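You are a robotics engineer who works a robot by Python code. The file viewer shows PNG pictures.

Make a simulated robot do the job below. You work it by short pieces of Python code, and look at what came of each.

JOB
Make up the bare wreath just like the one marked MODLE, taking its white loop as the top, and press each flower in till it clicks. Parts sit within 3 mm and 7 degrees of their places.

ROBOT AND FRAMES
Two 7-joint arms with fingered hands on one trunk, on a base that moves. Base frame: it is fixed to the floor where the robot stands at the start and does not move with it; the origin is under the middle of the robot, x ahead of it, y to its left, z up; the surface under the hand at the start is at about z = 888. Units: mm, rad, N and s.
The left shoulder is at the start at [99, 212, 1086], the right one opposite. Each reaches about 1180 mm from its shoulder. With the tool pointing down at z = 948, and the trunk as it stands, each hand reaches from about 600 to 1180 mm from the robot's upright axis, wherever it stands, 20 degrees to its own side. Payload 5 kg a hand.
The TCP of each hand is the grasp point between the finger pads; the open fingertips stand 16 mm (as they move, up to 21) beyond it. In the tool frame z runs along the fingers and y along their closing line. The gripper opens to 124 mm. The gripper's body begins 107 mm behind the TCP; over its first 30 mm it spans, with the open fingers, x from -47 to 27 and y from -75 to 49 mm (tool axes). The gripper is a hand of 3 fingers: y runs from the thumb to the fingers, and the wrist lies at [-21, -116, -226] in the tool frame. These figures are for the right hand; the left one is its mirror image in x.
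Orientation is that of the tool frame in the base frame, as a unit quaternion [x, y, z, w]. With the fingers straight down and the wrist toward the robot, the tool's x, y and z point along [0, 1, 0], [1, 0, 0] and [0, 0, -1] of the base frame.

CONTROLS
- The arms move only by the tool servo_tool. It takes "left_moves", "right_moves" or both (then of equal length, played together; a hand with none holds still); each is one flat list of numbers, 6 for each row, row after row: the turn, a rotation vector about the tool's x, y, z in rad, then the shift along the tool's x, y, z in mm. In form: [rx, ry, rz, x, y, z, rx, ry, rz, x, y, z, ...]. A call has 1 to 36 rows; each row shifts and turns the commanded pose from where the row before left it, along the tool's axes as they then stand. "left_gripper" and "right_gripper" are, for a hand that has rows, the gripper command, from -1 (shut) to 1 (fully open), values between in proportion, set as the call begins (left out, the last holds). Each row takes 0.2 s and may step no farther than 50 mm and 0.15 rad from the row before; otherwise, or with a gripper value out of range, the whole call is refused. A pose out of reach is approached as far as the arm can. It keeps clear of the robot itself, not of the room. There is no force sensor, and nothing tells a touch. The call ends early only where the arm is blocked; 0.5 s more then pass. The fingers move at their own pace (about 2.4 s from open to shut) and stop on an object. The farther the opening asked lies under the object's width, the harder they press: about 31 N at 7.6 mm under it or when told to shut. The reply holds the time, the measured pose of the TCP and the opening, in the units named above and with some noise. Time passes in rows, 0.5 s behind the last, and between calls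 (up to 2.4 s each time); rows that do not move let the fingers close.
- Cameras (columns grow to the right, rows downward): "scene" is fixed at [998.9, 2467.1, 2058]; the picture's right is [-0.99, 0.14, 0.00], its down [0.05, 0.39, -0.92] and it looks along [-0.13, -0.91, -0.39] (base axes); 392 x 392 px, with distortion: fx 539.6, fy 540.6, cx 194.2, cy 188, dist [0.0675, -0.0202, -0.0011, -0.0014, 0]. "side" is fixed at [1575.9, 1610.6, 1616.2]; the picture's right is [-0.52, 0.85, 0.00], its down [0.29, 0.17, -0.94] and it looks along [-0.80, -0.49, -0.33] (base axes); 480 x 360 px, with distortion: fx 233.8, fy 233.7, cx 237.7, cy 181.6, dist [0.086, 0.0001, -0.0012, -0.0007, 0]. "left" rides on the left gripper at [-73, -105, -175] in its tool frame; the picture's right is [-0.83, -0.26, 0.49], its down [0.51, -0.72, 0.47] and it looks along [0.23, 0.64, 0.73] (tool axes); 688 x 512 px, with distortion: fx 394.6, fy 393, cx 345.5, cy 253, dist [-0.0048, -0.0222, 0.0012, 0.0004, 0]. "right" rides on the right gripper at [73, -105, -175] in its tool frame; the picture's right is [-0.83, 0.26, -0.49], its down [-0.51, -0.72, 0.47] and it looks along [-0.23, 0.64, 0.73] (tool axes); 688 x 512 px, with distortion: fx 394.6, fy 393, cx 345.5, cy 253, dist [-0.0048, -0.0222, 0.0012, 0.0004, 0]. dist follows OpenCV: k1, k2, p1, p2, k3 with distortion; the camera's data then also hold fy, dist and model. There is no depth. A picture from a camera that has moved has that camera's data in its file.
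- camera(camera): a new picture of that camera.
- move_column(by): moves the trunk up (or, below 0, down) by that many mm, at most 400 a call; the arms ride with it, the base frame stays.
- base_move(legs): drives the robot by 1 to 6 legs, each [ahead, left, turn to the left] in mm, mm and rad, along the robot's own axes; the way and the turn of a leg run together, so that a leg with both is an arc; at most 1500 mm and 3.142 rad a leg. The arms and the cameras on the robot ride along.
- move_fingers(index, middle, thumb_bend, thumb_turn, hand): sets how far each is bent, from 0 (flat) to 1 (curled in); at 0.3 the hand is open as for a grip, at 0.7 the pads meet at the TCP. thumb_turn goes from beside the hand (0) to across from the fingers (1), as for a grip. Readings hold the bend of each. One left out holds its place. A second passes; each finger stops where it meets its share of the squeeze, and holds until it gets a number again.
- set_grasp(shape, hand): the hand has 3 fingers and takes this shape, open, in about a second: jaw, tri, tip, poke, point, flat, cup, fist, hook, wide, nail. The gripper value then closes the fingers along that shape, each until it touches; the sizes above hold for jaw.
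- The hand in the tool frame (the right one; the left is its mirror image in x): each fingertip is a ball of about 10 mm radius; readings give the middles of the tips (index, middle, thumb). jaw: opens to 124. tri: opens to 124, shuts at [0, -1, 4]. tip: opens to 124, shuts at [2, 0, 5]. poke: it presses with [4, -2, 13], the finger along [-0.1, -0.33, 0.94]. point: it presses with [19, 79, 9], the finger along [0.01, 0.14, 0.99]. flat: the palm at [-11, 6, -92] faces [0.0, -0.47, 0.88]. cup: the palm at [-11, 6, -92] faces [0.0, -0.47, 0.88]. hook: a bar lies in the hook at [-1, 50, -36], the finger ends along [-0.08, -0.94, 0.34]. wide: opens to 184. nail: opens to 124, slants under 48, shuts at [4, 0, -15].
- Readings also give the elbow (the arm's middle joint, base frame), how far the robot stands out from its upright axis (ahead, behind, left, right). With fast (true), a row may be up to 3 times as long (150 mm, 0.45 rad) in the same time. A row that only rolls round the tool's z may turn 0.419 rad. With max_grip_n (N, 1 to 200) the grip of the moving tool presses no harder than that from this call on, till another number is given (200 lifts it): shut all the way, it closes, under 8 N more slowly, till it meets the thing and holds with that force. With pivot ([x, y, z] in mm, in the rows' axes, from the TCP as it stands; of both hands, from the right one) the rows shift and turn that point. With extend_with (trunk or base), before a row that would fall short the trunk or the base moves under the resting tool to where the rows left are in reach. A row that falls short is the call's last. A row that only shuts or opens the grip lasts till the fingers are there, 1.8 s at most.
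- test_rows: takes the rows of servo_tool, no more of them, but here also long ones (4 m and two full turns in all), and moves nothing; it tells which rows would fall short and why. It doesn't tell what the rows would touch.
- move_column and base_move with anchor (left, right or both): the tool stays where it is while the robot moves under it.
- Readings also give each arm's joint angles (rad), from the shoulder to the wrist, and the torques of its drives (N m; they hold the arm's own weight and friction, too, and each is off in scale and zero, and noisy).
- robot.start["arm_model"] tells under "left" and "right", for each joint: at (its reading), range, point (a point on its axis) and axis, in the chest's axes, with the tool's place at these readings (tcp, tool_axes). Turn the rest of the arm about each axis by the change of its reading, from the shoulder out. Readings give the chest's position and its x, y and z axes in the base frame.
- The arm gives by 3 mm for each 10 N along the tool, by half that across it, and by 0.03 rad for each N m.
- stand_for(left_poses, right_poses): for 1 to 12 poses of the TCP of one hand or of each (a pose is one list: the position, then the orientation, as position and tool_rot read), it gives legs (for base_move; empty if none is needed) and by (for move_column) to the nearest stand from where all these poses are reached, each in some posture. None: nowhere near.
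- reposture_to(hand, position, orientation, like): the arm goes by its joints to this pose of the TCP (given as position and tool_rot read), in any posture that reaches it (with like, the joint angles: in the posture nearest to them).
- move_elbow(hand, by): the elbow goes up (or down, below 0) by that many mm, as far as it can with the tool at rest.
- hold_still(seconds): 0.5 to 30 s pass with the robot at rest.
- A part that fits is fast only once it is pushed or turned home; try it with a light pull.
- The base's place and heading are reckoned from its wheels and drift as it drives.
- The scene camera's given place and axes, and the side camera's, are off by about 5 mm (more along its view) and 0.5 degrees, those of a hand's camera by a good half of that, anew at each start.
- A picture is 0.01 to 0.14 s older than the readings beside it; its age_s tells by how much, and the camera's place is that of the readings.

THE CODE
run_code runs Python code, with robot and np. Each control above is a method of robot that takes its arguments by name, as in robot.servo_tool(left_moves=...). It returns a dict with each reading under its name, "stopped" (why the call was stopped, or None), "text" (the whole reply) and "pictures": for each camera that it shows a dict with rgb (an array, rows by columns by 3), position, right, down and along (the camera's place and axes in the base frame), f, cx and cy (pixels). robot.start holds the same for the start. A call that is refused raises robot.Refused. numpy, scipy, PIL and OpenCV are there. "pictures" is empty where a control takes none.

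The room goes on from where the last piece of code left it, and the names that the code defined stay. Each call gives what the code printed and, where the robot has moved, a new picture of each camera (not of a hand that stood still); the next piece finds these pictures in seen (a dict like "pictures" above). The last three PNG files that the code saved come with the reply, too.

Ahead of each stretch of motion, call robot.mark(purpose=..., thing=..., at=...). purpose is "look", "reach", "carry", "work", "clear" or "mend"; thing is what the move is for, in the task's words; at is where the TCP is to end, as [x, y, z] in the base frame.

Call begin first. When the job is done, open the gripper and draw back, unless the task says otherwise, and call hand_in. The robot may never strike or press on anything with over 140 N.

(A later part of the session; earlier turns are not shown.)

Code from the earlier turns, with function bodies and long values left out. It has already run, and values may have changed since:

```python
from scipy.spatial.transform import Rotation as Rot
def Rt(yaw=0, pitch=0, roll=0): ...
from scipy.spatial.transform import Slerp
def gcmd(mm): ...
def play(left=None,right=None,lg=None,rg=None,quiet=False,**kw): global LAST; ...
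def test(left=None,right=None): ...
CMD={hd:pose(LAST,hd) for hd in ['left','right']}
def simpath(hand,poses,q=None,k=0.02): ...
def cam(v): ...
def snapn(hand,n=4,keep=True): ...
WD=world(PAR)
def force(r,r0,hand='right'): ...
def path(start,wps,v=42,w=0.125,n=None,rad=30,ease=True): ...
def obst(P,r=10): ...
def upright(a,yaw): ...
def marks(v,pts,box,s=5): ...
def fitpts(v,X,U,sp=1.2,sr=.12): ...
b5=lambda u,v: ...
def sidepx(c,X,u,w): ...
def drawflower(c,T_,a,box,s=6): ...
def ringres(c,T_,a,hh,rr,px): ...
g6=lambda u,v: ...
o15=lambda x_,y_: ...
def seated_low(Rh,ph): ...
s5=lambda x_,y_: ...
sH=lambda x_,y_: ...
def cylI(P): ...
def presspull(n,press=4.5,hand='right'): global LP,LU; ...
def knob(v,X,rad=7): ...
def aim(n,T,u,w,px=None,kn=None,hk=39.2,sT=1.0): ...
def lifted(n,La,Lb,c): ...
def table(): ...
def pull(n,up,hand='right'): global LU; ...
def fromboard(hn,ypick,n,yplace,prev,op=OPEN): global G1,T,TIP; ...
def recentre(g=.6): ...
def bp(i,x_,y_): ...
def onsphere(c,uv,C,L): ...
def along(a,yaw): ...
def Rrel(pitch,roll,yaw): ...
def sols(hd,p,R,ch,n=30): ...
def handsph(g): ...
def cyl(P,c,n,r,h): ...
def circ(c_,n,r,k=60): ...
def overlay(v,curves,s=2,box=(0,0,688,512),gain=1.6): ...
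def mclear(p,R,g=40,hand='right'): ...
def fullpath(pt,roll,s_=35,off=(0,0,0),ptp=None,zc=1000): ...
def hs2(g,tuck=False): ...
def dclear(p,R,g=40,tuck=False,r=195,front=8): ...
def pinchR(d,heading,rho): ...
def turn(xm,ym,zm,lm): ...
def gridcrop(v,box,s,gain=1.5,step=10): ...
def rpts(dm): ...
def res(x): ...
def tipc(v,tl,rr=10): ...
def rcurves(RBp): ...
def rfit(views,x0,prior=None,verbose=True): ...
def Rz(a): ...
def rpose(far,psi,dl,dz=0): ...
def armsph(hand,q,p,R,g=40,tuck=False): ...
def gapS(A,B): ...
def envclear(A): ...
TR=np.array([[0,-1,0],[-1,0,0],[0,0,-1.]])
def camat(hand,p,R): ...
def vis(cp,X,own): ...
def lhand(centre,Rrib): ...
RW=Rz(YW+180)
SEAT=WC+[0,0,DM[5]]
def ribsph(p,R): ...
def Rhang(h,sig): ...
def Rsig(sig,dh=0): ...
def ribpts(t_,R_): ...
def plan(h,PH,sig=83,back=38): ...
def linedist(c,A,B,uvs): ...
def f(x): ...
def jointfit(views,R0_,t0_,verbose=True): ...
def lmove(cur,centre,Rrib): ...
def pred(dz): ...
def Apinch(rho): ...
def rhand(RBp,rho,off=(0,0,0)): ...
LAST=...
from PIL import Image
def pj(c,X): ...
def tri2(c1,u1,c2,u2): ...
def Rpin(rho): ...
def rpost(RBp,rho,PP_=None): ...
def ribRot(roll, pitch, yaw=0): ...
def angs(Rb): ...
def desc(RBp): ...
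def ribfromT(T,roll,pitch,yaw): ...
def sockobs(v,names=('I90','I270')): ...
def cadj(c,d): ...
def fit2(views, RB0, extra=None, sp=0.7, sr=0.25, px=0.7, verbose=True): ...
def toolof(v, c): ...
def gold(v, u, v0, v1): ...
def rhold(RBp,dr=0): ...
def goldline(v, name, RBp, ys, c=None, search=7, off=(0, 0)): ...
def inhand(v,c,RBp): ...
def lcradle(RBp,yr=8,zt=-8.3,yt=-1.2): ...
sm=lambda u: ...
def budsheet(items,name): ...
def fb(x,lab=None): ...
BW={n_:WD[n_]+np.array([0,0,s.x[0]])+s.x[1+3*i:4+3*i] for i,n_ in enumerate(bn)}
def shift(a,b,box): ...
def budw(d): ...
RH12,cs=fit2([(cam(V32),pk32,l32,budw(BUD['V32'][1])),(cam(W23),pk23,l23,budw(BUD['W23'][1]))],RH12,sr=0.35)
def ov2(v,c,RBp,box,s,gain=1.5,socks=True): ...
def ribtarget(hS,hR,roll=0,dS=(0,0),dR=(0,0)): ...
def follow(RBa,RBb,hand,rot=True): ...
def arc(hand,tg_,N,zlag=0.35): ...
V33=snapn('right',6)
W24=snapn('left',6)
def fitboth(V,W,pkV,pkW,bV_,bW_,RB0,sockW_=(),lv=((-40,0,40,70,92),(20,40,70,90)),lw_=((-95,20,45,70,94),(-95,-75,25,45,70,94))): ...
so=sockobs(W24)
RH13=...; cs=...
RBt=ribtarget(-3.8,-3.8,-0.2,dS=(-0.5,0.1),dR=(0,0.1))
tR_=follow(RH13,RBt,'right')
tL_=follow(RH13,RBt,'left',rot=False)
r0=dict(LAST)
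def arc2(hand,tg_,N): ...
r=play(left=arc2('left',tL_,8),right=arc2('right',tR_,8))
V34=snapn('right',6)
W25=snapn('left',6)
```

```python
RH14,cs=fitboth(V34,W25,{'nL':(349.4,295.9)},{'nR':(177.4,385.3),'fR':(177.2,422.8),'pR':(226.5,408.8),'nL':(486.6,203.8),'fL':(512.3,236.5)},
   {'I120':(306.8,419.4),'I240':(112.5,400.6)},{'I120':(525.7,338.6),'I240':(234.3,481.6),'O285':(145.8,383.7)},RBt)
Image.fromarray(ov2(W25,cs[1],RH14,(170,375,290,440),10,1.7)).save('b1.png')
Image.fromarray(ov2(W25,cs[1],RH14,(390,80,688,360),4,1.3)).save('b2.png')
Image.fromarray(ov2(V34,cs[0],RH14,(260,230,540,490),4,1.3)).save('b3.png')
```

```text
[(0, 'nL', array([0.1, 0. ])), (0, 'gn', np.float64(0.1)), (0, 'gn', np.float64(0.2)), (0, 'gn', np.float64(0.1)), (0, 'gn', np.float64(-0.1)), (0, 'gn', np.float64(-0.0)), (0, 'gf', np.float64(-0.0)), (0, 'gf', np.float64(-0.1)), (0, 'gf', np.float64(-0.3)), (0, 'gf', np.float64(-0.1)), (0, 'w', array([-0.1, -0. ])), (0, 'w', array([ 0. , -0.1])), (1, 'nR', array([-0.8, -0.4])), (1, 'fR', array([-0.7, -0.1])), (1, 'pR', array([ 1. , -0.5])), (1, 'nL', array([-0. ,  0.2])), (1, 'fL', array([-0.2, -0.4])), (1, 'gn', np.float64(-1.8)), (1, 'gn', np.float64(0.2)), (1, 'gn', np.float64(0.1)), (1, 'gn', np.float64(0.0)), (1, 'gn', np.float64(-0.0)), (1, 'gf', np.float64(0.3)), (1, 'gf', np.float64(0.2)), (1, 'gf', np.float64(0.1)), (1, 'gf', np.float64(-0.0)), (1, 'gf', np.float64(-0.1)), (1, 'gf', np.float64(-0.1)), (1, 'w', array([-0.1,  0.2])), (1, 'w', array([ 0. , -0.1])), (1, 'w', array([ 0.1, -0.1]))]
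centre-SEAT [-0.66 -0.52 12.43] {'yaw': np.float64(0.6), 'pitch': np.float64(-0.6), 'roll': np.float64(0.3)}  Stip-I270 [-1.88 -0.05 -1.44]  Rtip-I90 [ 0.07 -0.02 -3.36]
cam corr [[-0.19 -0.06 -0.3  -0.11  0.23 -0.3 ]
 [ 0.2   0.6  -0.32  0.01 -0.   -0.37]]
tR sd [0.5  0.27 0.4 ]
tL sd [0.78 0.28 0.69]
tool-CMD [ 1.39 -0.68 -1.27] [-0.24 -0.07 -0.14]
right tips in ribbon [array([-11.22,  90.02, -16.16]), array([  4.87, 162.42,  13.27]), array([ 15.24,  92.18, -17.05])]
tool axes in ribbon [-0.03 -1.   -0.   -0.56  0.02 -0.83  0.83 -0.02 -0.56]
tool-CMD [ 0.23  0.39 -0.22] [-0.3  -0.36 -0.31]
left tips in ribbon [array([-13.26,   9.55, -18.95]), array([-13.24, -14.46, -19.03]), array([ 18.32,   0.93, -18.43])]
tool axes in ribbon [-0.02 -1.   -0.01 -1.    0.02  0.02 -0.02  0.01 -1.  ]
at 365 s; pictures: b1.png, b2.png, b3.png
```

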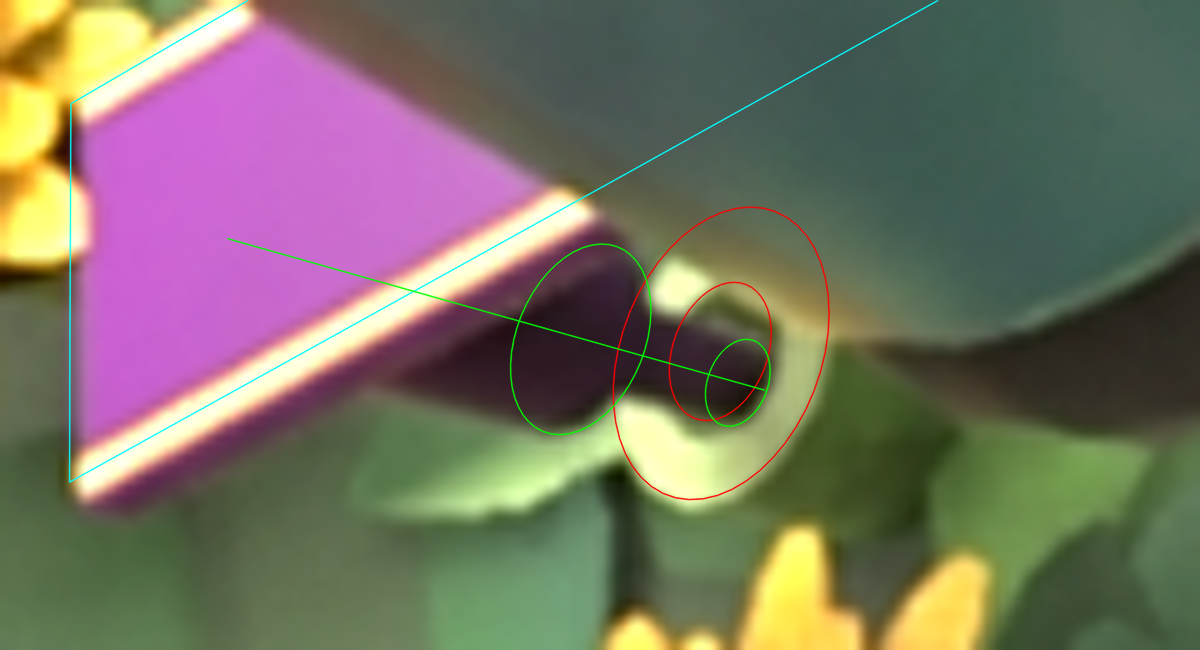

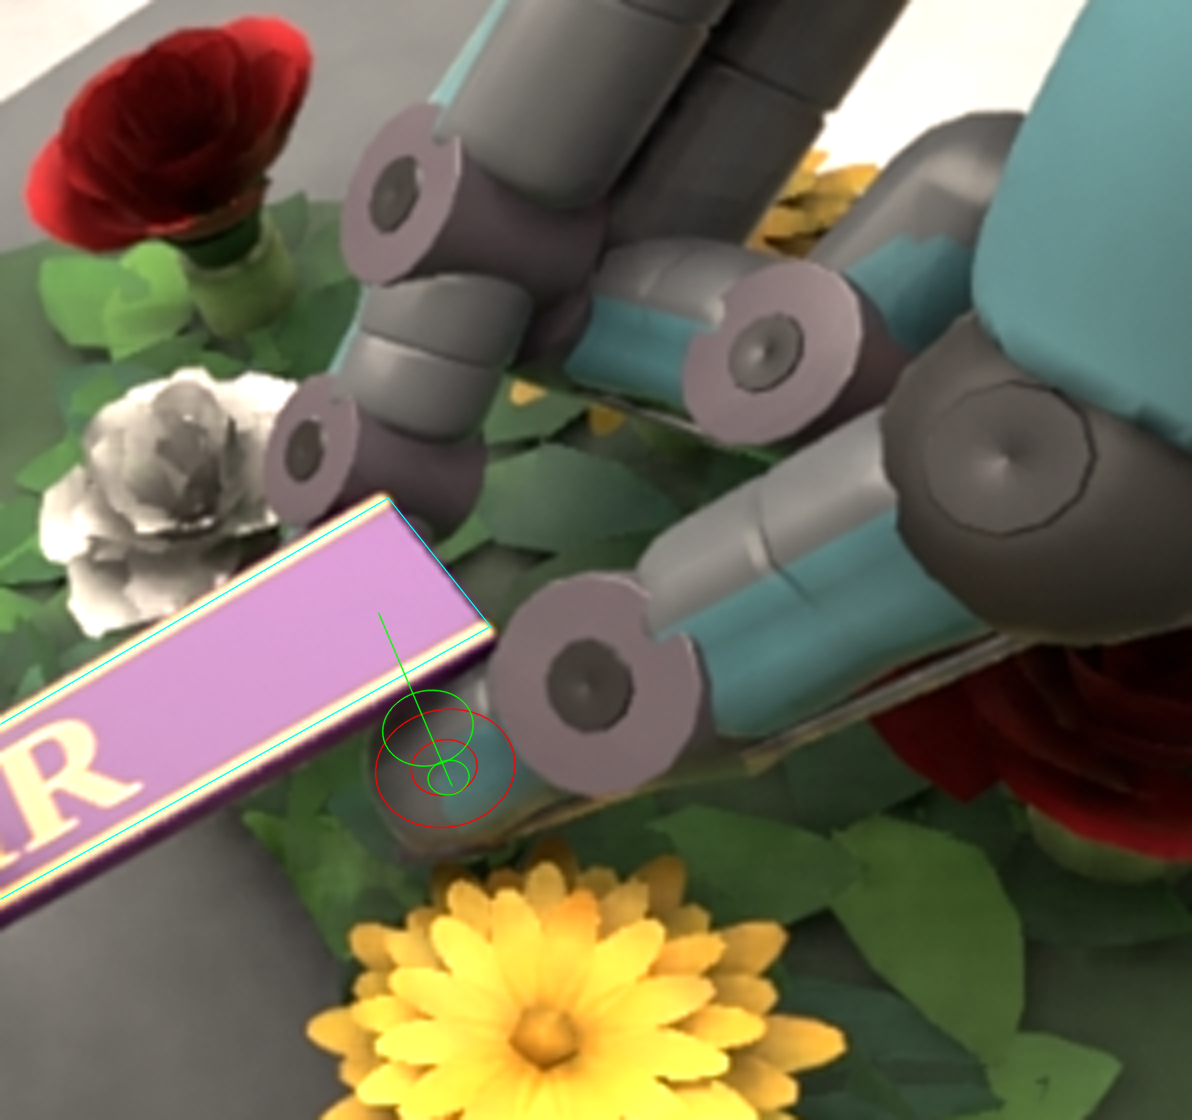

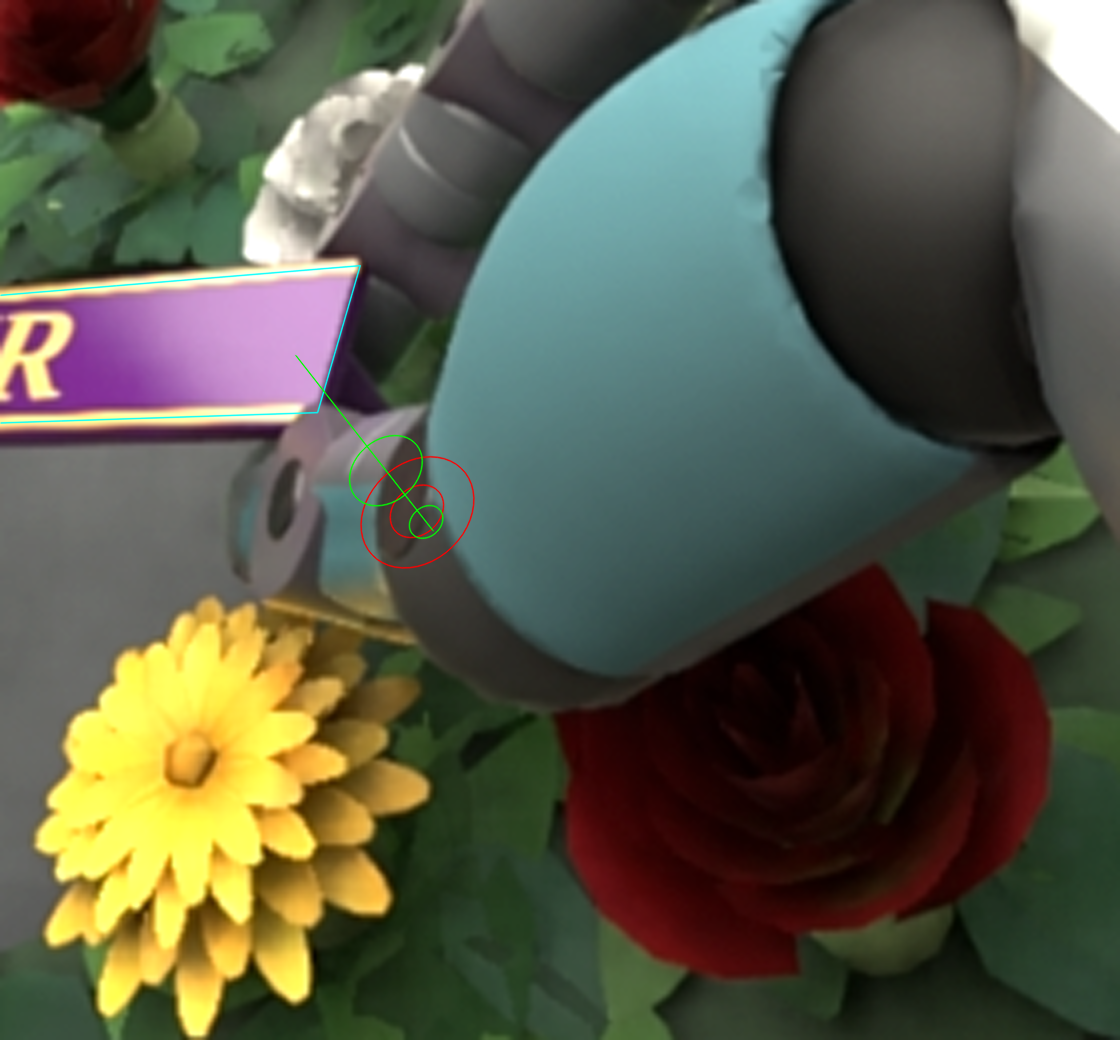

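```python
pC,RC_=CMD['right']
PKR=np.array([4.,-2,13]); PKL=np.array([-4.,-2,13])
topR=WD['I90']+[0,0,32.68]; topS=WD['I270']+[0,0,32.68]
RpR=Rt(35,0,0); RpL=RW@TR
hovR=(topR+[0,0,45]-RpR@PKR,RpR); hovL=(topS+[0,0,45]-RpL@PKL,RpL)
slr_=Slerp([0,1],Rot.from_matrix([RC_,RpR]))
midR=(pC+[0,-42,48],slr_(0.2).as_matrix())
pA=[(pC+[0,-1,0.3],RC_),(pC+[0,-6,1],RC_),(pC+[0,-14,2.5],RC_),(pC+[0,-23,8],RC_),(pC+[0,-32,19],slr_(0.03).as_matrix()),(pC+[0,-38,32],slr_(0.09).as_matrix()),(pC+[0,-41,43],slr_(0.16).as_matrix()),midR,midR,midR]
pB=path(midR,[hovR,(hovR[0]+[0,0,-50],RpR)],v=25,w=0.1)
print(len(pB),test(right=pA+pB))
ALc=armsph('left',LAST['left_joint angles'],*CMD['left'],g=10)
print([round(gapS(armsph('right',LAST['right_joint angles'],*a,g=17,tuck=True)[:104],ALc)) for a in pA+pB])
o=simpath('right',pA+pB); print(o if not isinstance(o,(list,tuple)) else o[-1])
print(test(left=path(CMD['left'],[(CMD['left'][0]+[0,0,50],RpL),hovL,(hovL[0]+[0,0,-50],RpL)])))
print([ (j['range']) for j in robot.start['arm_model']['right']['joints']] if 'joints' in robot.start['arm_model']['right'] else robot.start['arm_model']['right'].keys())
```

```text
13 every row is in reach
right fingertips at the last pose, as now bent (base frame): [[739.0, 395.0, 926.0], [735.0, 373.0, 1002.0], [718.0, 377.0, 927.0]]
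[55, 60, 68, 76, 84, 88, 90, 90, 90, 90, 85, 74, 64, 53, 43, 33, 22, 12, 2, -8, -24, -35, -38]
(np.float64(0.0001621155808445477), array([ 2.11,  0.42, -1.65,  1.82, -2.09,  1.06, -2.21]), array([ 532.94, -126.19, 1191.82]))
every row is in reach
left fingertips at the last pose, as now bent (base frame): [[738.0, 568.0, 927.0], [737.0, 592.0, 927.0], [707.0, 575.0, 928.0]]
dict_keys(['at', 'range', 'point', 'axis', 'slides', 'tcp', 'tool_axes'])
at 365 s; pictures: scene, side
```

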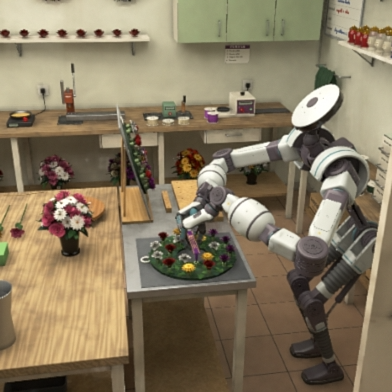

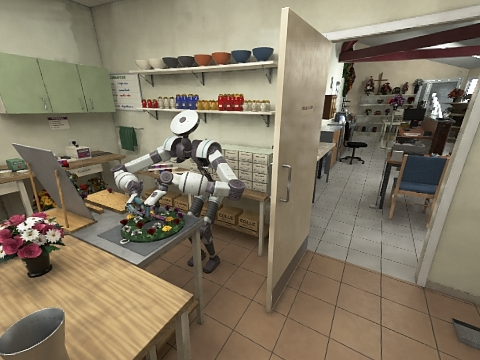

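```python
pL0,RL0=CMD['left']
pLA=[(pL0+np.array([0.7*sm((i+1)/2),0,-8.5*sm((i-3)/6)]),RL0) for i in range(len(pA))]
robot.mark(purpose='clear',thing='SOUVENIR ribbon',at=[float(x) for x in midR[0]])
r=play(left=pLA,right=pA,rg=gcmd(19))
print(r['right_fingertips'],r['right_finger_gap'],r['left_fingertips'],r['left_finger_gap'])
V35=snapn('right',6); W26=snapn('left',6)
Image.fromarray(gridcrop(W26,(160,370,280,440),10,gain=1.8)).save('b1.png')
def around(v,X,w,h):
    u,v_=pj(cam(v),X); u=int(np.clip(u-w/2,0,688-w)); v_=int(np.clip(v_-h/2,0,512-h)); return (u,v_,u+w,v_+h)
Image.fromarray(np.hstack([gridcrop(v,around(v,WD['I90']+[0,0,20],90,120),7,gain=1.3) for v in (W26,V35)])).save('b2.png')
budsheet([(v,np.clip(pj(cam(v),BW[n_]),16,[670,495])) for v in (W26,V35) for n_ in ('I120','I240','O285')],'b3.png')
```

```text
left pos [719.3 477.1 914.1] err [-1.06 -0.12 -0.18] roterr [-0.4  -0.25  0.04] gap 11.2 q [1.51, 0.97, -0.97, 2.09, 0.79, -1.44, 0.98]
right pos [722.1 343.  968.8] err [ 0.38  1.35 -0.83] roterr [-0.18 -0.05 -0.13] gap 17.9 q [1.91, 0.73, -1.53, 1.99, -2.27, 0.66, -1.47]
t 367.2 stopped None
[[1.7, 18.8, 5.9], [-11.8, -4.1, -57.4], [0.5, -20.6, 3.5]] 17.9 [[-8.2, 15.3, 5.0], [15.8, 14.9, 4.7], [-0.5, -16.3, 3.6]] 11.2
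at 367 s; pictures: scene, right, left, side, b1.png, b2.png, b3.png
```

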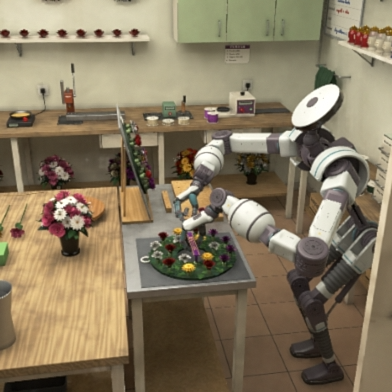

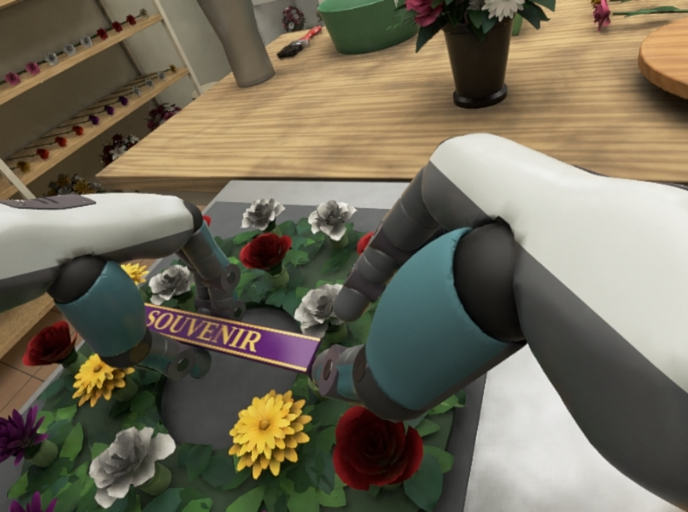

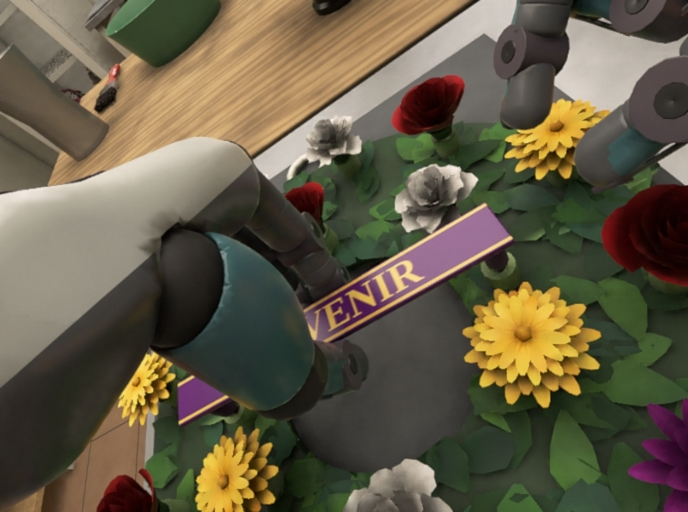

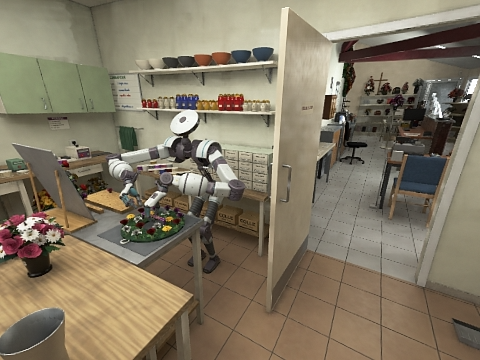

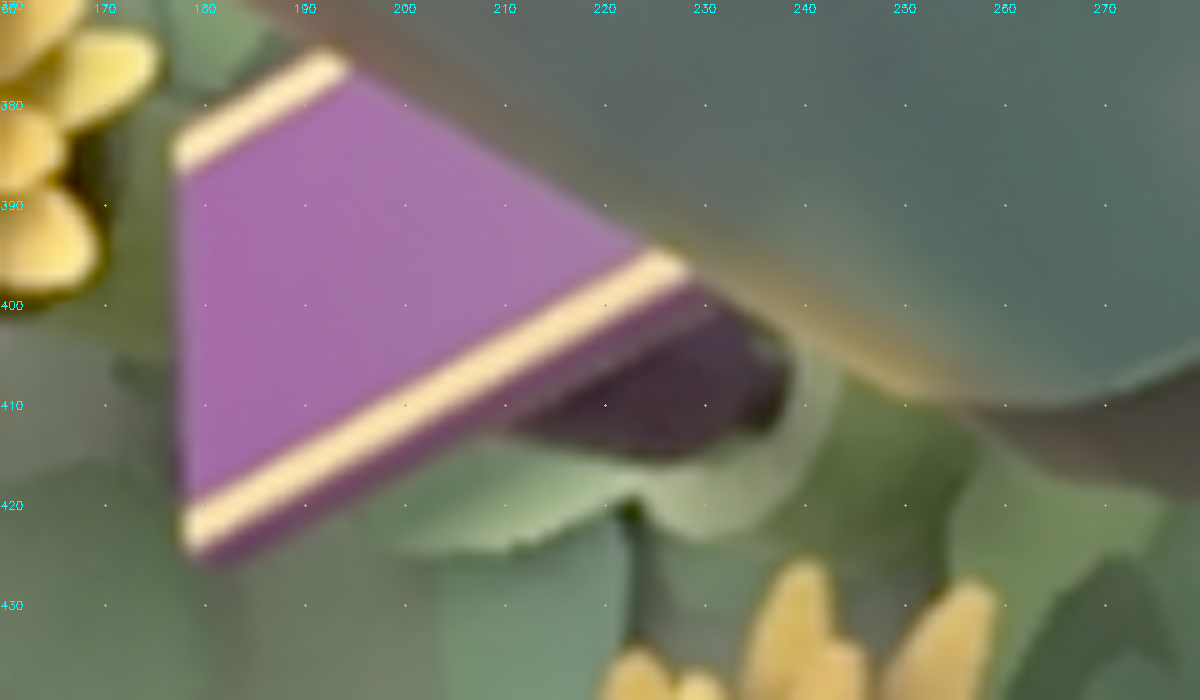

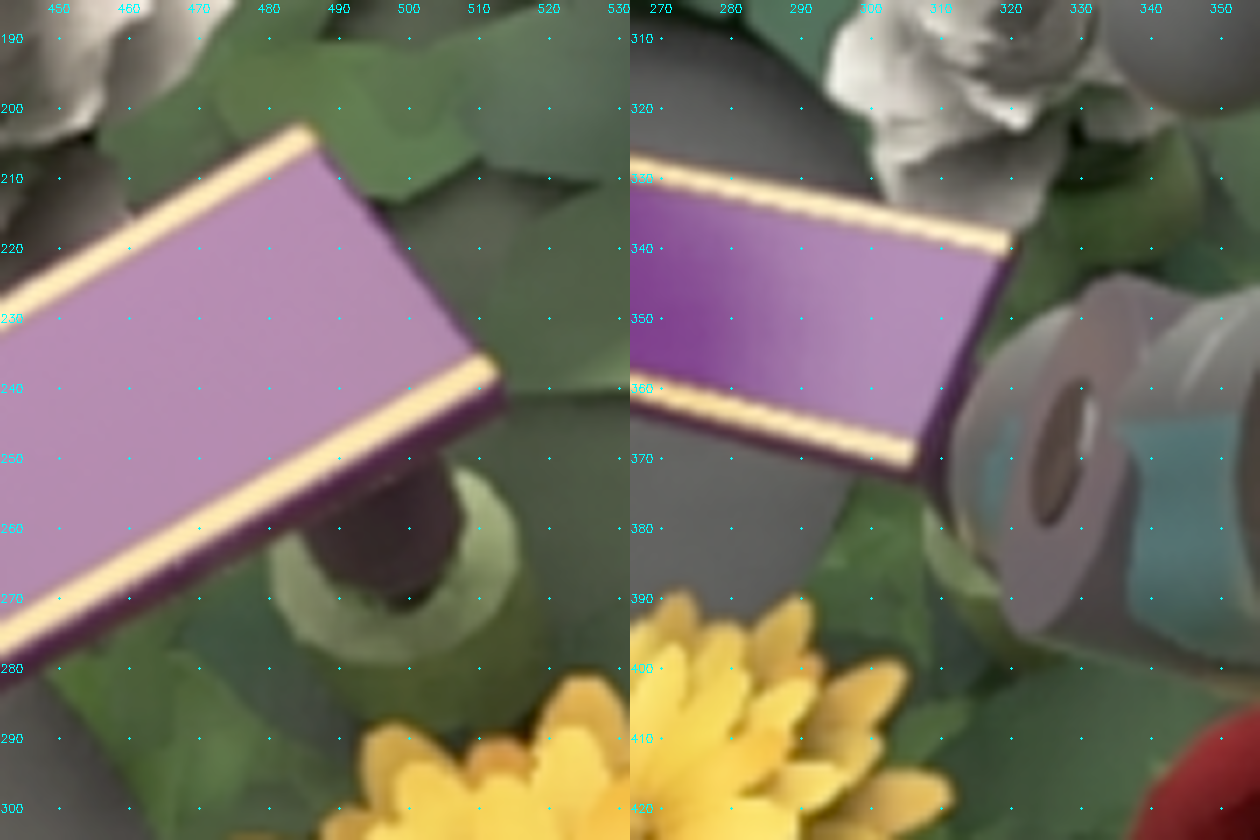

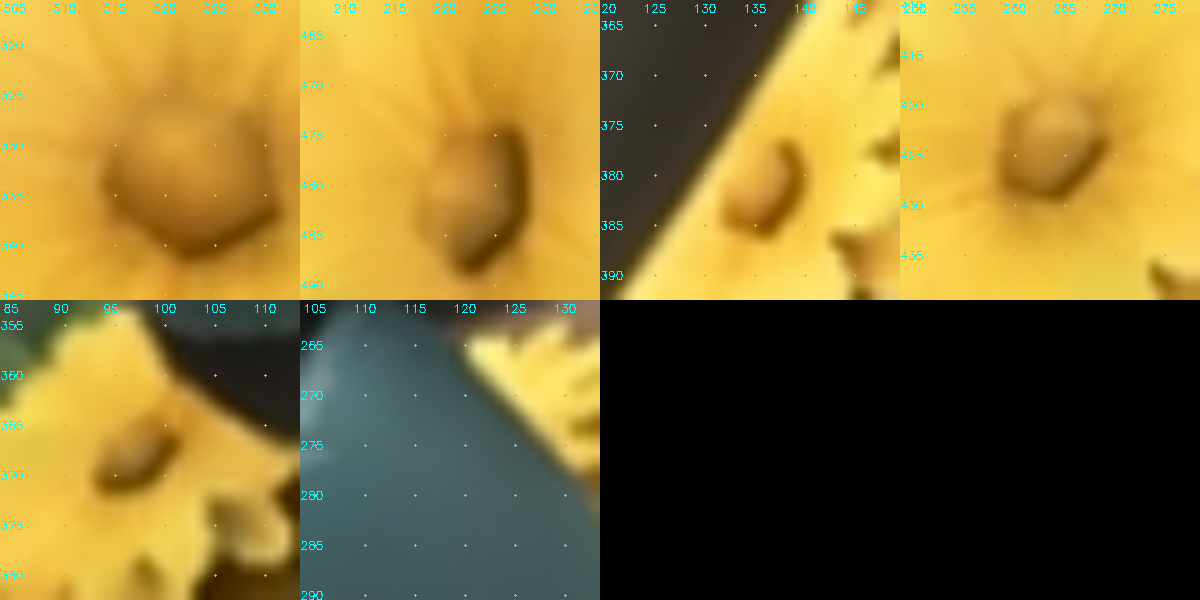

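```python
RH15,cs=fitboth(V35,W26,{'nL':(319.8,339.2),'fL':(305.7,369.6)},{'nR':(177.0,385.0),'fR':(177.8,422.8),'nL':(486.0,203.5),'fL':(512.2,236.6)},
   {'I120':(263.4,424.1),'I240':(97.0,368.4)},{'I120':(522.8,332.6),'I240':(222.6,481.3),'O285':(135.7,381.4)},(SEAT+[0,0,4],RW),sockW_=[('I90',(497.7,264.3))],lv=((-40,0,40,70,92),(20,40,70,90)))
pL0,RL0=CMD['left']
pLB=[(pL0,RL0)]*2+path(CMD['left'],[(pL0+[0,0,44],RL0),(pL0+[0,20,60],RL0),hovL],v=20,rad=15)
pRB=path(CMD['right'],[hovR],v=25,w=0.1)
n_=max(len(pLB),0); lag=len(pLB)-len(pRB)+1
print(len(pLB),len(pRB))
pRB2=[CMD['right']]*max(lag,0)+pRB; pLB2=pLB+[pLB[-1]]*(len(pRB2)-len(pLB))
print([round(gapS(armsph('right',LAST['right_joint angles'],*a,g=17,tuck=True)[:104],armsph('left',LAST['left_joint angles'],*b,g=44))) for a,b in zip(pRB2,pLB2)])
print([np.round(b[0]) for b in pLB2])
print(test(left=pLB2,right=pRB2))
```

```text
[(0, 'nL', array([0. , 0.1])), (0, 'fL', array([ 0.2, -0.1])), (0, 'gn', np.float64(-0.1)), (0, 'gn', np.float64(-0.0)), (0, 'gn', np.float64(-0.0)), (0, 'gn', np.float64(0.0)), (0, 'gn', np.float64(0.0)), (0, 'gf', np.float64(-0.2)), (0, 'gf', np.float64(-0.2)), (0, 'gf', np.float64(-0.1)), (0, 'gf', np.float64(-0.2)), (0, 'w', array([ 0., -0.])), (0, 'w', array([ 0. , -0.2])), (1, 'nR', array([ 0.2, -0. ])), (1, 'fR', array([-0.1,  0.1])), (1, 'nL', array([ 0.1, -0.1])), (1, 'fL', array([-0.4, -0.2])), (1, 'gn', np.float64(0.1)), (1, 'gn', np.float64(0.1)), (1, 'gn', np.float64(0.1)), (1, 'gn', np.float64(0.0)), (1, 'gn', np.float64(0.0)), (1, 'gf', np.float64(0.0)), (1, 'gf', np.float64(0.0)), (1, 'gf', np.float64(-0.0)), (1, 'gf', np.float64(-0.0)), (1, 'gf', np.float64(-0.1)), (1, 'gf', np.float64(-0.1)), (1, 'w', array([0. , 0.1])), (1, 'w', array([ 0.2, -0. ])), (1, 'w', array([ 0.1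, -0.1])), (1, 'w', array([-0.2,  0.2]))]
centre-SEAT [-0.66 -0.24  3.96] {'yaw': np.float64(0.3), 'pitch': np.float64(-0.0), 'roll': np.float64(-1.1)}  Stip-I270 [ -0.25  -0.19 -10.8 ]  Rtip-I90 [  0.75  -0.19 -10.93]
cam corr [[-0.12 -0.14 -0.23 -0.13  0.23 -0.33]
 [ 0.64  0.64 -0.66  0.11 -0.22 -0.29]]
tR sd [0.69 0.26 0.42]
tL sd [0.8  0.26 0.61]
tool-CMD [ 0.15 -0.66 -1.28] [-0.28  0.25 -0.37]
right tips in ribbon [array([-15.95, 130.57,  37.33]), array([  1.67, 187.28,  71.78]), array([ 23.02, 136.93,  37.98])]
tool axes in ribbon [ 0.07 -1.    0.07 -0.69 -0.1  -0.71  0.72  0.   -0.7 ]
tool-CMD [-0.17  0.38 -0.39] [-0.2  -0.5  -0.33]
left tips in ribbon [array([-13.14,   9.58, -19.54]), array([-13.01, -14.42, -19.35]), array([ 18.36,   1.53, -17.84])]
tool axes in ribbon [-0.01 -1.    0.01 -1.    0.01  0.   -0.   -0.01 -1.  ]
11 11
[91, 88, 73, 54, 43, 43, 48, 53, 50, 37, 28, 24]
[array([720., 477., 914.]), array([720., 477., 914.]), array([720., 477., 925.]), array([720., 477., 944.]), array([720., 483., 962.]), array([720., 499., 973.]), array([721., 518., 976.]), array([722., 537., 978.]), array([722., 556., 980.]), array([723., 569., 982.]), array([723., 575., 982.]), array([723., 575., 982.])]
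every row is in reach
left fingertips at the last pose, as now bent (base frame): [[738.0, 568.0, 977.0], [737.0, 592.0, 977.0], [707.0, 575.0, 979.0]]
right fingertips at the last pose, as now bent (base frame): [[744.0, 398.0, 976.0], [733.0, 374.0, 1039.0], [712.0, 374.0, 977.0]]
at 367 s; pictures: scene, side
```

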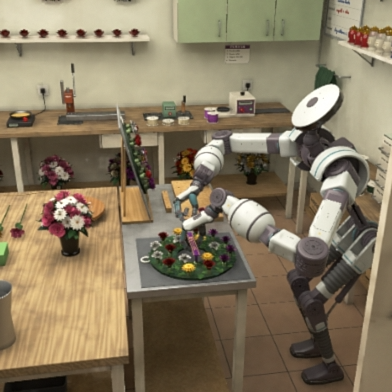

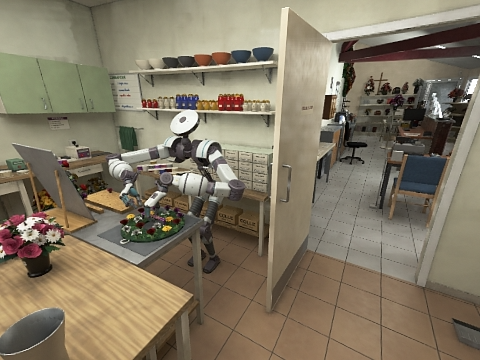

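```python
RpR=Rt(45,0,0); hovR=(topR+[0,0,45]-RpR@PKR,RpR)
pLB=[(pL0,RL0)]*3+path(CMD['left'],[(pL0+[0,0,44],RL0),(pL0+[0,20,60],RL0),hovL],v=20,rad=15)
pRB=path(CMD['right'],[hovR],v=25,w=0.1)
pRB2=[CMD['right']]*max(len(pLB)-len(pRB),0)+pRB; pLB2=pLB+[pLB[-1]]*(len(pRB2)-len(pLB))
g=[round(gapS(armsph('right',LAST['right_joint angles'],*a,g=17,tuck=True)[:104],armsph('left',LAST['left_joint angles'],*b,g=44))) for a,b in zip(pRB2,pLB2)]
print(g)
tt=test(right=pRB2+path(hovR,[(hovR[0]+[0,0,-52],RpR)]))
print(tt)
if min(g)>=25:
    robot.mark(purpose='reach',thing='SOUVENIR ribbon',at=[float(x) for x in hovL[0]])
    r=play(left=pLB2,right=pRB2,lg=gcmd(44))
    print(r['left_elbow'],r['right_elbow'])
```

```text
[88, 81, 72, 59, 43, 33, 37, 45, 55, 55, 48, 45]
every row is in reach
right fingertips at the last pose, as now bent (base frame): [[742.0, 401.0, 924.0], [736.0, 375.0, 986.0], [715.0, 371.0, 925.0]]
left pos [721.7 575.2 982.5] err [-1.3   0.13  0.12] roterr [-0.32 -0.33  0.04] gap 44.0 q [1.57, 1.14, -0.88, 2.05, 0.99, -1.39, 0.82]
right pos [729.1 386.9 981. ] err [ 0.81  1.23 -1.38] roterr [-0.34 -0.23 -0.03] gap 17.9 q [2.3, 0.42, -1.77, 1.78, -1.84, 0.9, -2.42]
t 370.1 stopped None
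[285.3, 883.6, 1093.8] [525.9, -125.8, 1269.2]
at 370 s; pictures: scene, right, left, side
```

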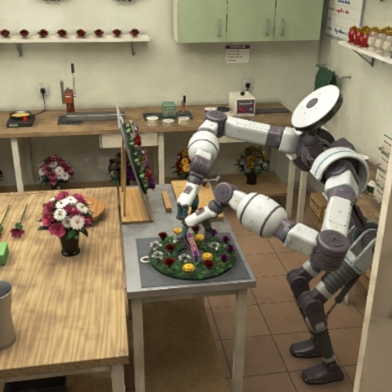

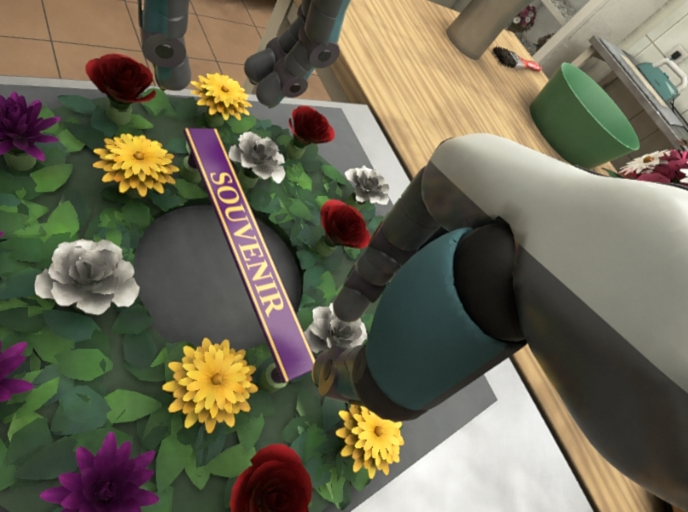

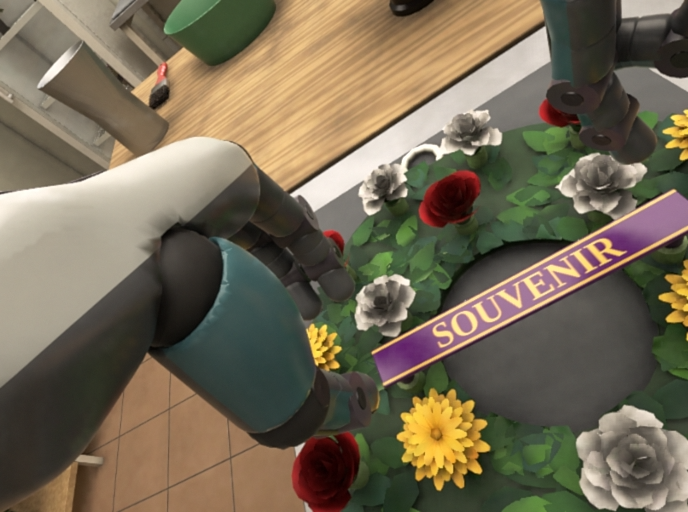

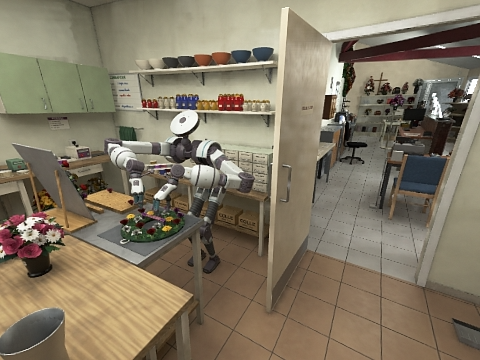

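```python
robot.mark(purpose='reach',thing='SOUVENIR ribbon',at=[float(x) for x in hovR[0]])
for h_ in ('left','right'):
    r=robot.set_grasp(shape='poke',hand=h_)
    print(h_,r['stopped'],r.get(h_+'_fingertips'),r.get(h_+'_bend'),r.get(h_+'_finger_gap'))
LAST.update({k:v for k,v in r.items() if k not in('pictures','text')})
V36=snapn('right',6); W27=snapn('left',6)
budsheet([(v,np.clip(pj(cam(v),BW[n_]),16,[670,495])) for v in (W27,V36) for n_ in ('I120','I240','O285')],'b3.png')
Image.fromarray(ov2(V36,cam(V36),RH15,(100,60,420,460),3,1.2)).save('b1.png')
Image.fromarray(ov2(W27,cam(W27),RH15,(280,120,688,460),3,1.2)).save('b2.png')
```

```text
left None [[-4.0, 6.8, 6.1], [13.4, -4.2, -50.4], [-13.5, -2.8, -44.4]] [0.67, 0.9, 1.0, 0.93] 0.3
right None [[3.4, 7.3, 6.2], [-13.1, -4.1, -52.1], [14.1, -1.2, -44.1]] [0.67, 0.9, 1.0, 0.92] 0.0
at 373 s; pictures: scene, right, left, side, b3.png, b1.png, b2.png
```

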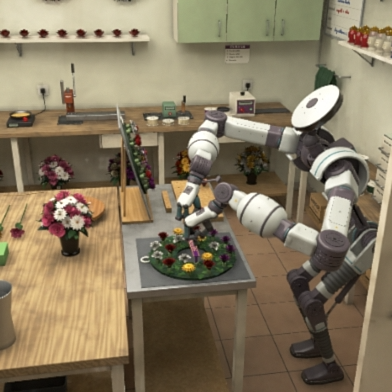

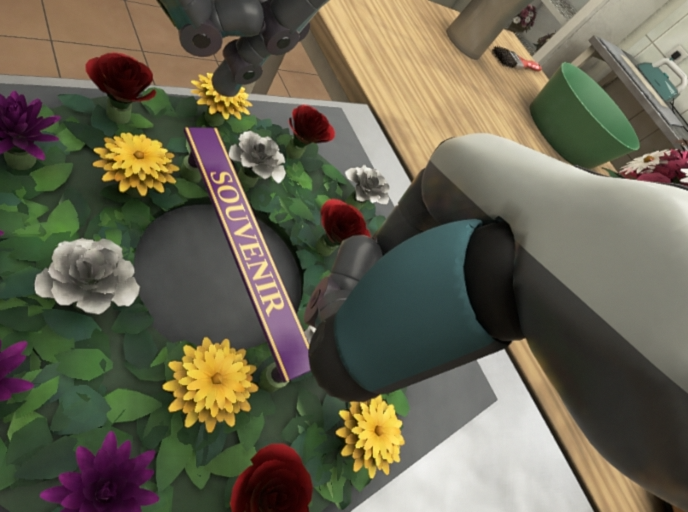

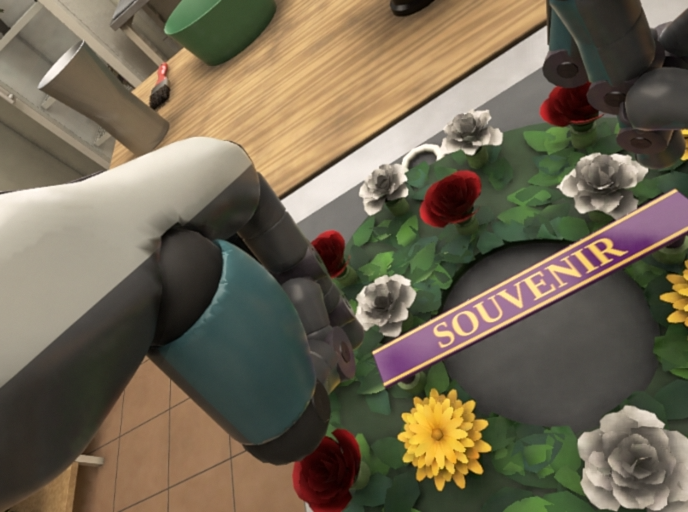

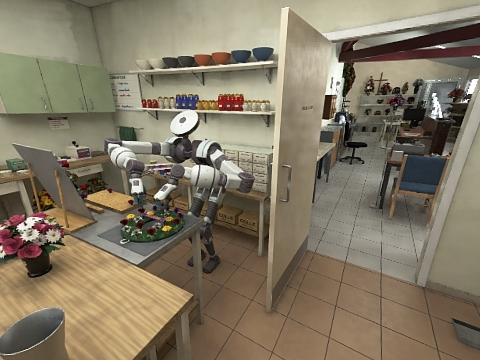

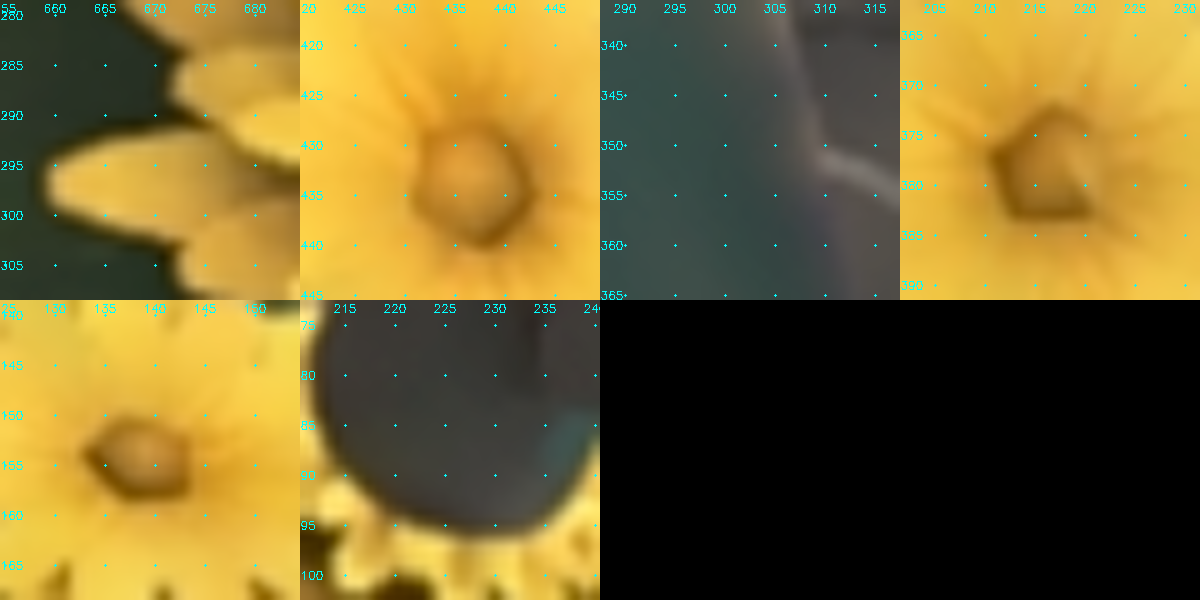

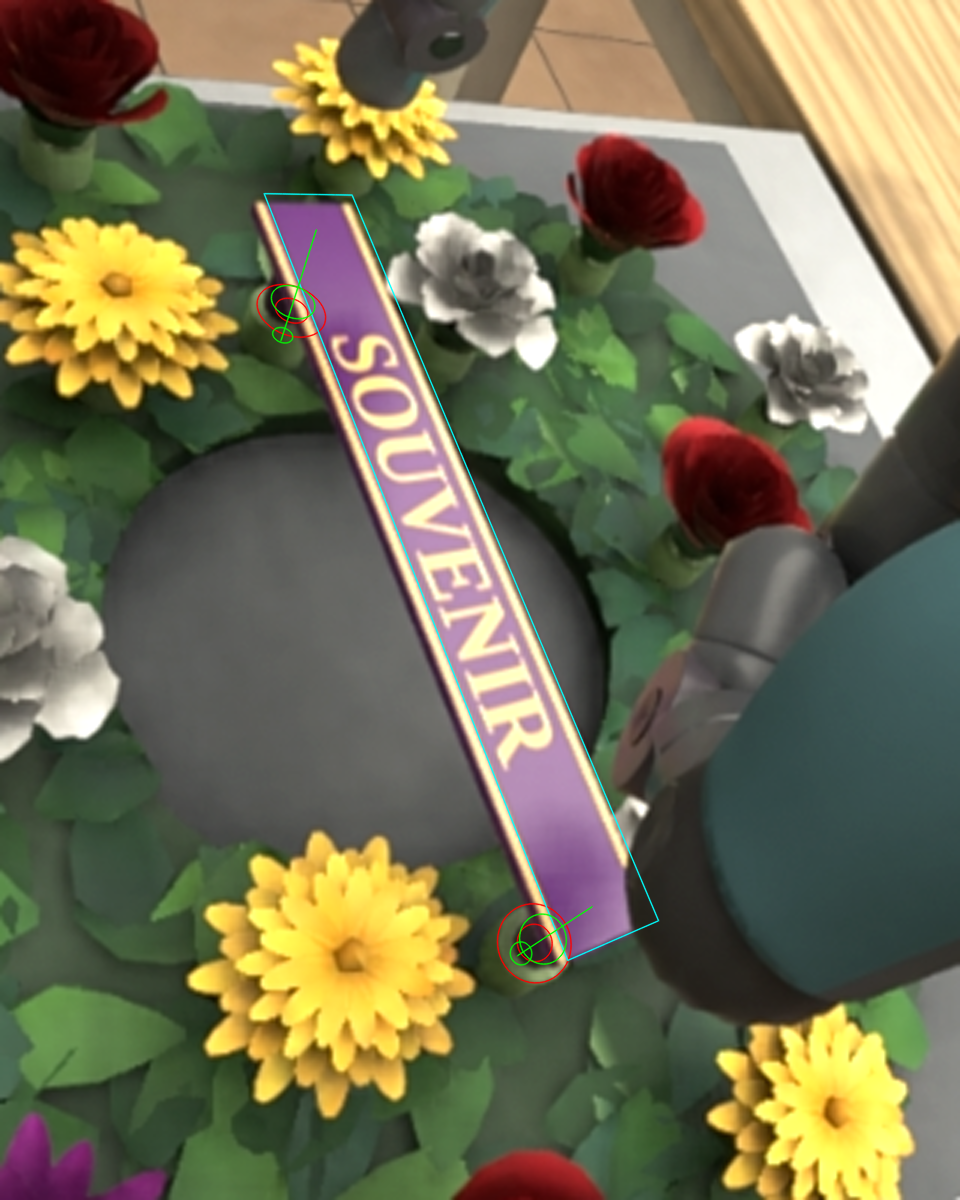

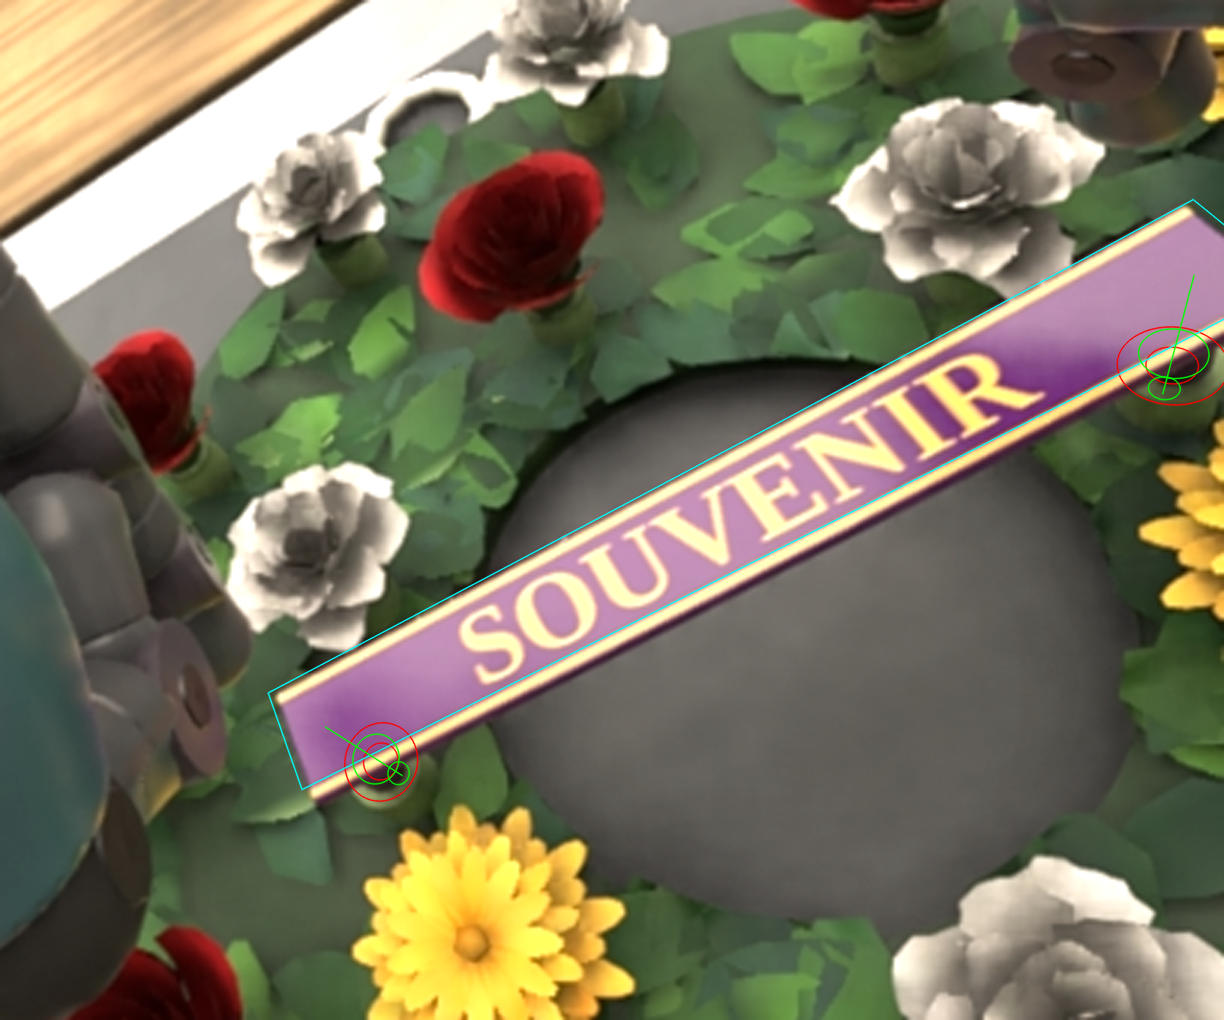

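```python
ys=(-92,-70,-30,10,50,70)
RH16,cs=fitboth(V36,W27,{'nR':(214.3,127.3),'fR':(185.7,127.0),'fL':(288.0,380.3)},{'nR':(372.7,352.7),'fR':(383.7,384.7),'nL':(677.0,189.3)},
   {'I120':(216.1,378.3),'I240':(138.5,154.5)},{'I240':(436.7,433.8)},RH15,lv=(ys,ys+(92,)),lw_=(ys+(92,),ys+(85,)))
cs16=cs
Image.fromarray(np.hstack([ov2(V36,cs[0],RH16,(250,345,310,405),10,1.6),ov2(V36,cs[0],RH16,(165,120,225,180),10,1.6)])).save('b1.png')
Image.fromarray(np.hstack([gridcrop(V36,(250,345,310,405),10,1.8),gridcrop(V36,(165,120,225,180),10,1.8)])).save('b2.png')
```

```text
[(0, 'nR', array([0.4, 0.3])), (0, 'fR', array([ 0.1, -0.3])), (0, 'fL', array([-0.2,  0.3])), (0, 'gn', np.float64(-0.2)), (0, 'gn', np.float64(-0.1)), (0, 'gn', np.float64(0.0)), (0, 'gn', np.float64(0.1)), (0, 'gn', np.float64(0.2)), (0, 'gn', np.float64(0.1)), (0, 'gf', np.float64(-0.1)), (0, 'gf', np.float64(-0.1)), (0, 'gf', np.float64(-0.0)), (0, 'gf', np.float64(-0.0)), (0, 'gf', np.float64(0.1)), (0, 'gf', np.float64(0.1)), (0, 'gf', np.float64(0.2)), (0, 'w', array([-0.1, -0.3])), (0, 'w', array([0. , 0.2])), (1, 'nR', array([-0.2,  0. ])), (1, 'fR', array([-0.3, -0.4])), (1, 'nL', array([-0.2, -0.2])), (1, 'gn', np.float64(-0.1)), (1, 'gn', np.float64(-0.1)), (1, 'gn', np.float64(-0.1)), (1, 'gn', np.float64(-0.0)), (1, 'gn', np.float64(-0.0)), (1, 'gn', np.float64(0.0)), (1, 'gn', np.float64(0.0)), (1, 'gf', np.float64(-0.1)), (1, 'gf', np.float64(-0.1)), (1, 'gf', np.float64(-0.1)), (1, 'gf', np.float64(-0.1)), (1, 'gf', np.float64(-0.0)), (1, 'gf', np.float64(-0.1)), (1, 'gf', np.float64(-0.1)), (1, 'w', array([ 0.1, -0.1]))]
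centre-SEAT [ 0.26 -0.52  0.86] {'yaw': np.float64(0.5), 'pitch': np.float64(0.0), 'roll': np.float64(1.0)}  Stip-I270 [ -1.34  -0.54 -13.97]  Rtip-I90 [  0.22  -0.53 -13.97]
cam corr [[ 0.23  0.38 -0.3  -0.03 -0.13 -0.2 ]
 [ 0.2   0.03 -0.06  0.09 -0.21 -0.09]]
tR sd [0.85 0.38 0.73]
tL sd [1.1  0.39 1.16]
tool-CMD [ 1.63  0.15 -0.8 ] [-0.41 -0.37 -0.23]
right tips in ribbon [array([-6.97, 85.43, 50.22]), array([ -8.64, 104.82, 108.72]), array([  7.73,  83.12, 100.18])]
tool axes in ribbon [ 0.69 -0.73 -0.02 -0.73 -0.69  0.01 -0.02  0.01 -1.  ]
tool-CMD [-0.16 -0.33  0.46] [-0.05 -0.59 -0.06]
left tips in ribbon [array([ -1.47, -91.36,  53.74]), array([   5.31, -109.18,  113.46]), array([  6.21, -88.18, 106.35])]
tool axes in ribbon [-0.01 -1.   -0.03 -1.    0.01  0.   -0.    0.03 -1.  ]
at 373 s; pictures: b1.png, b2.png
```

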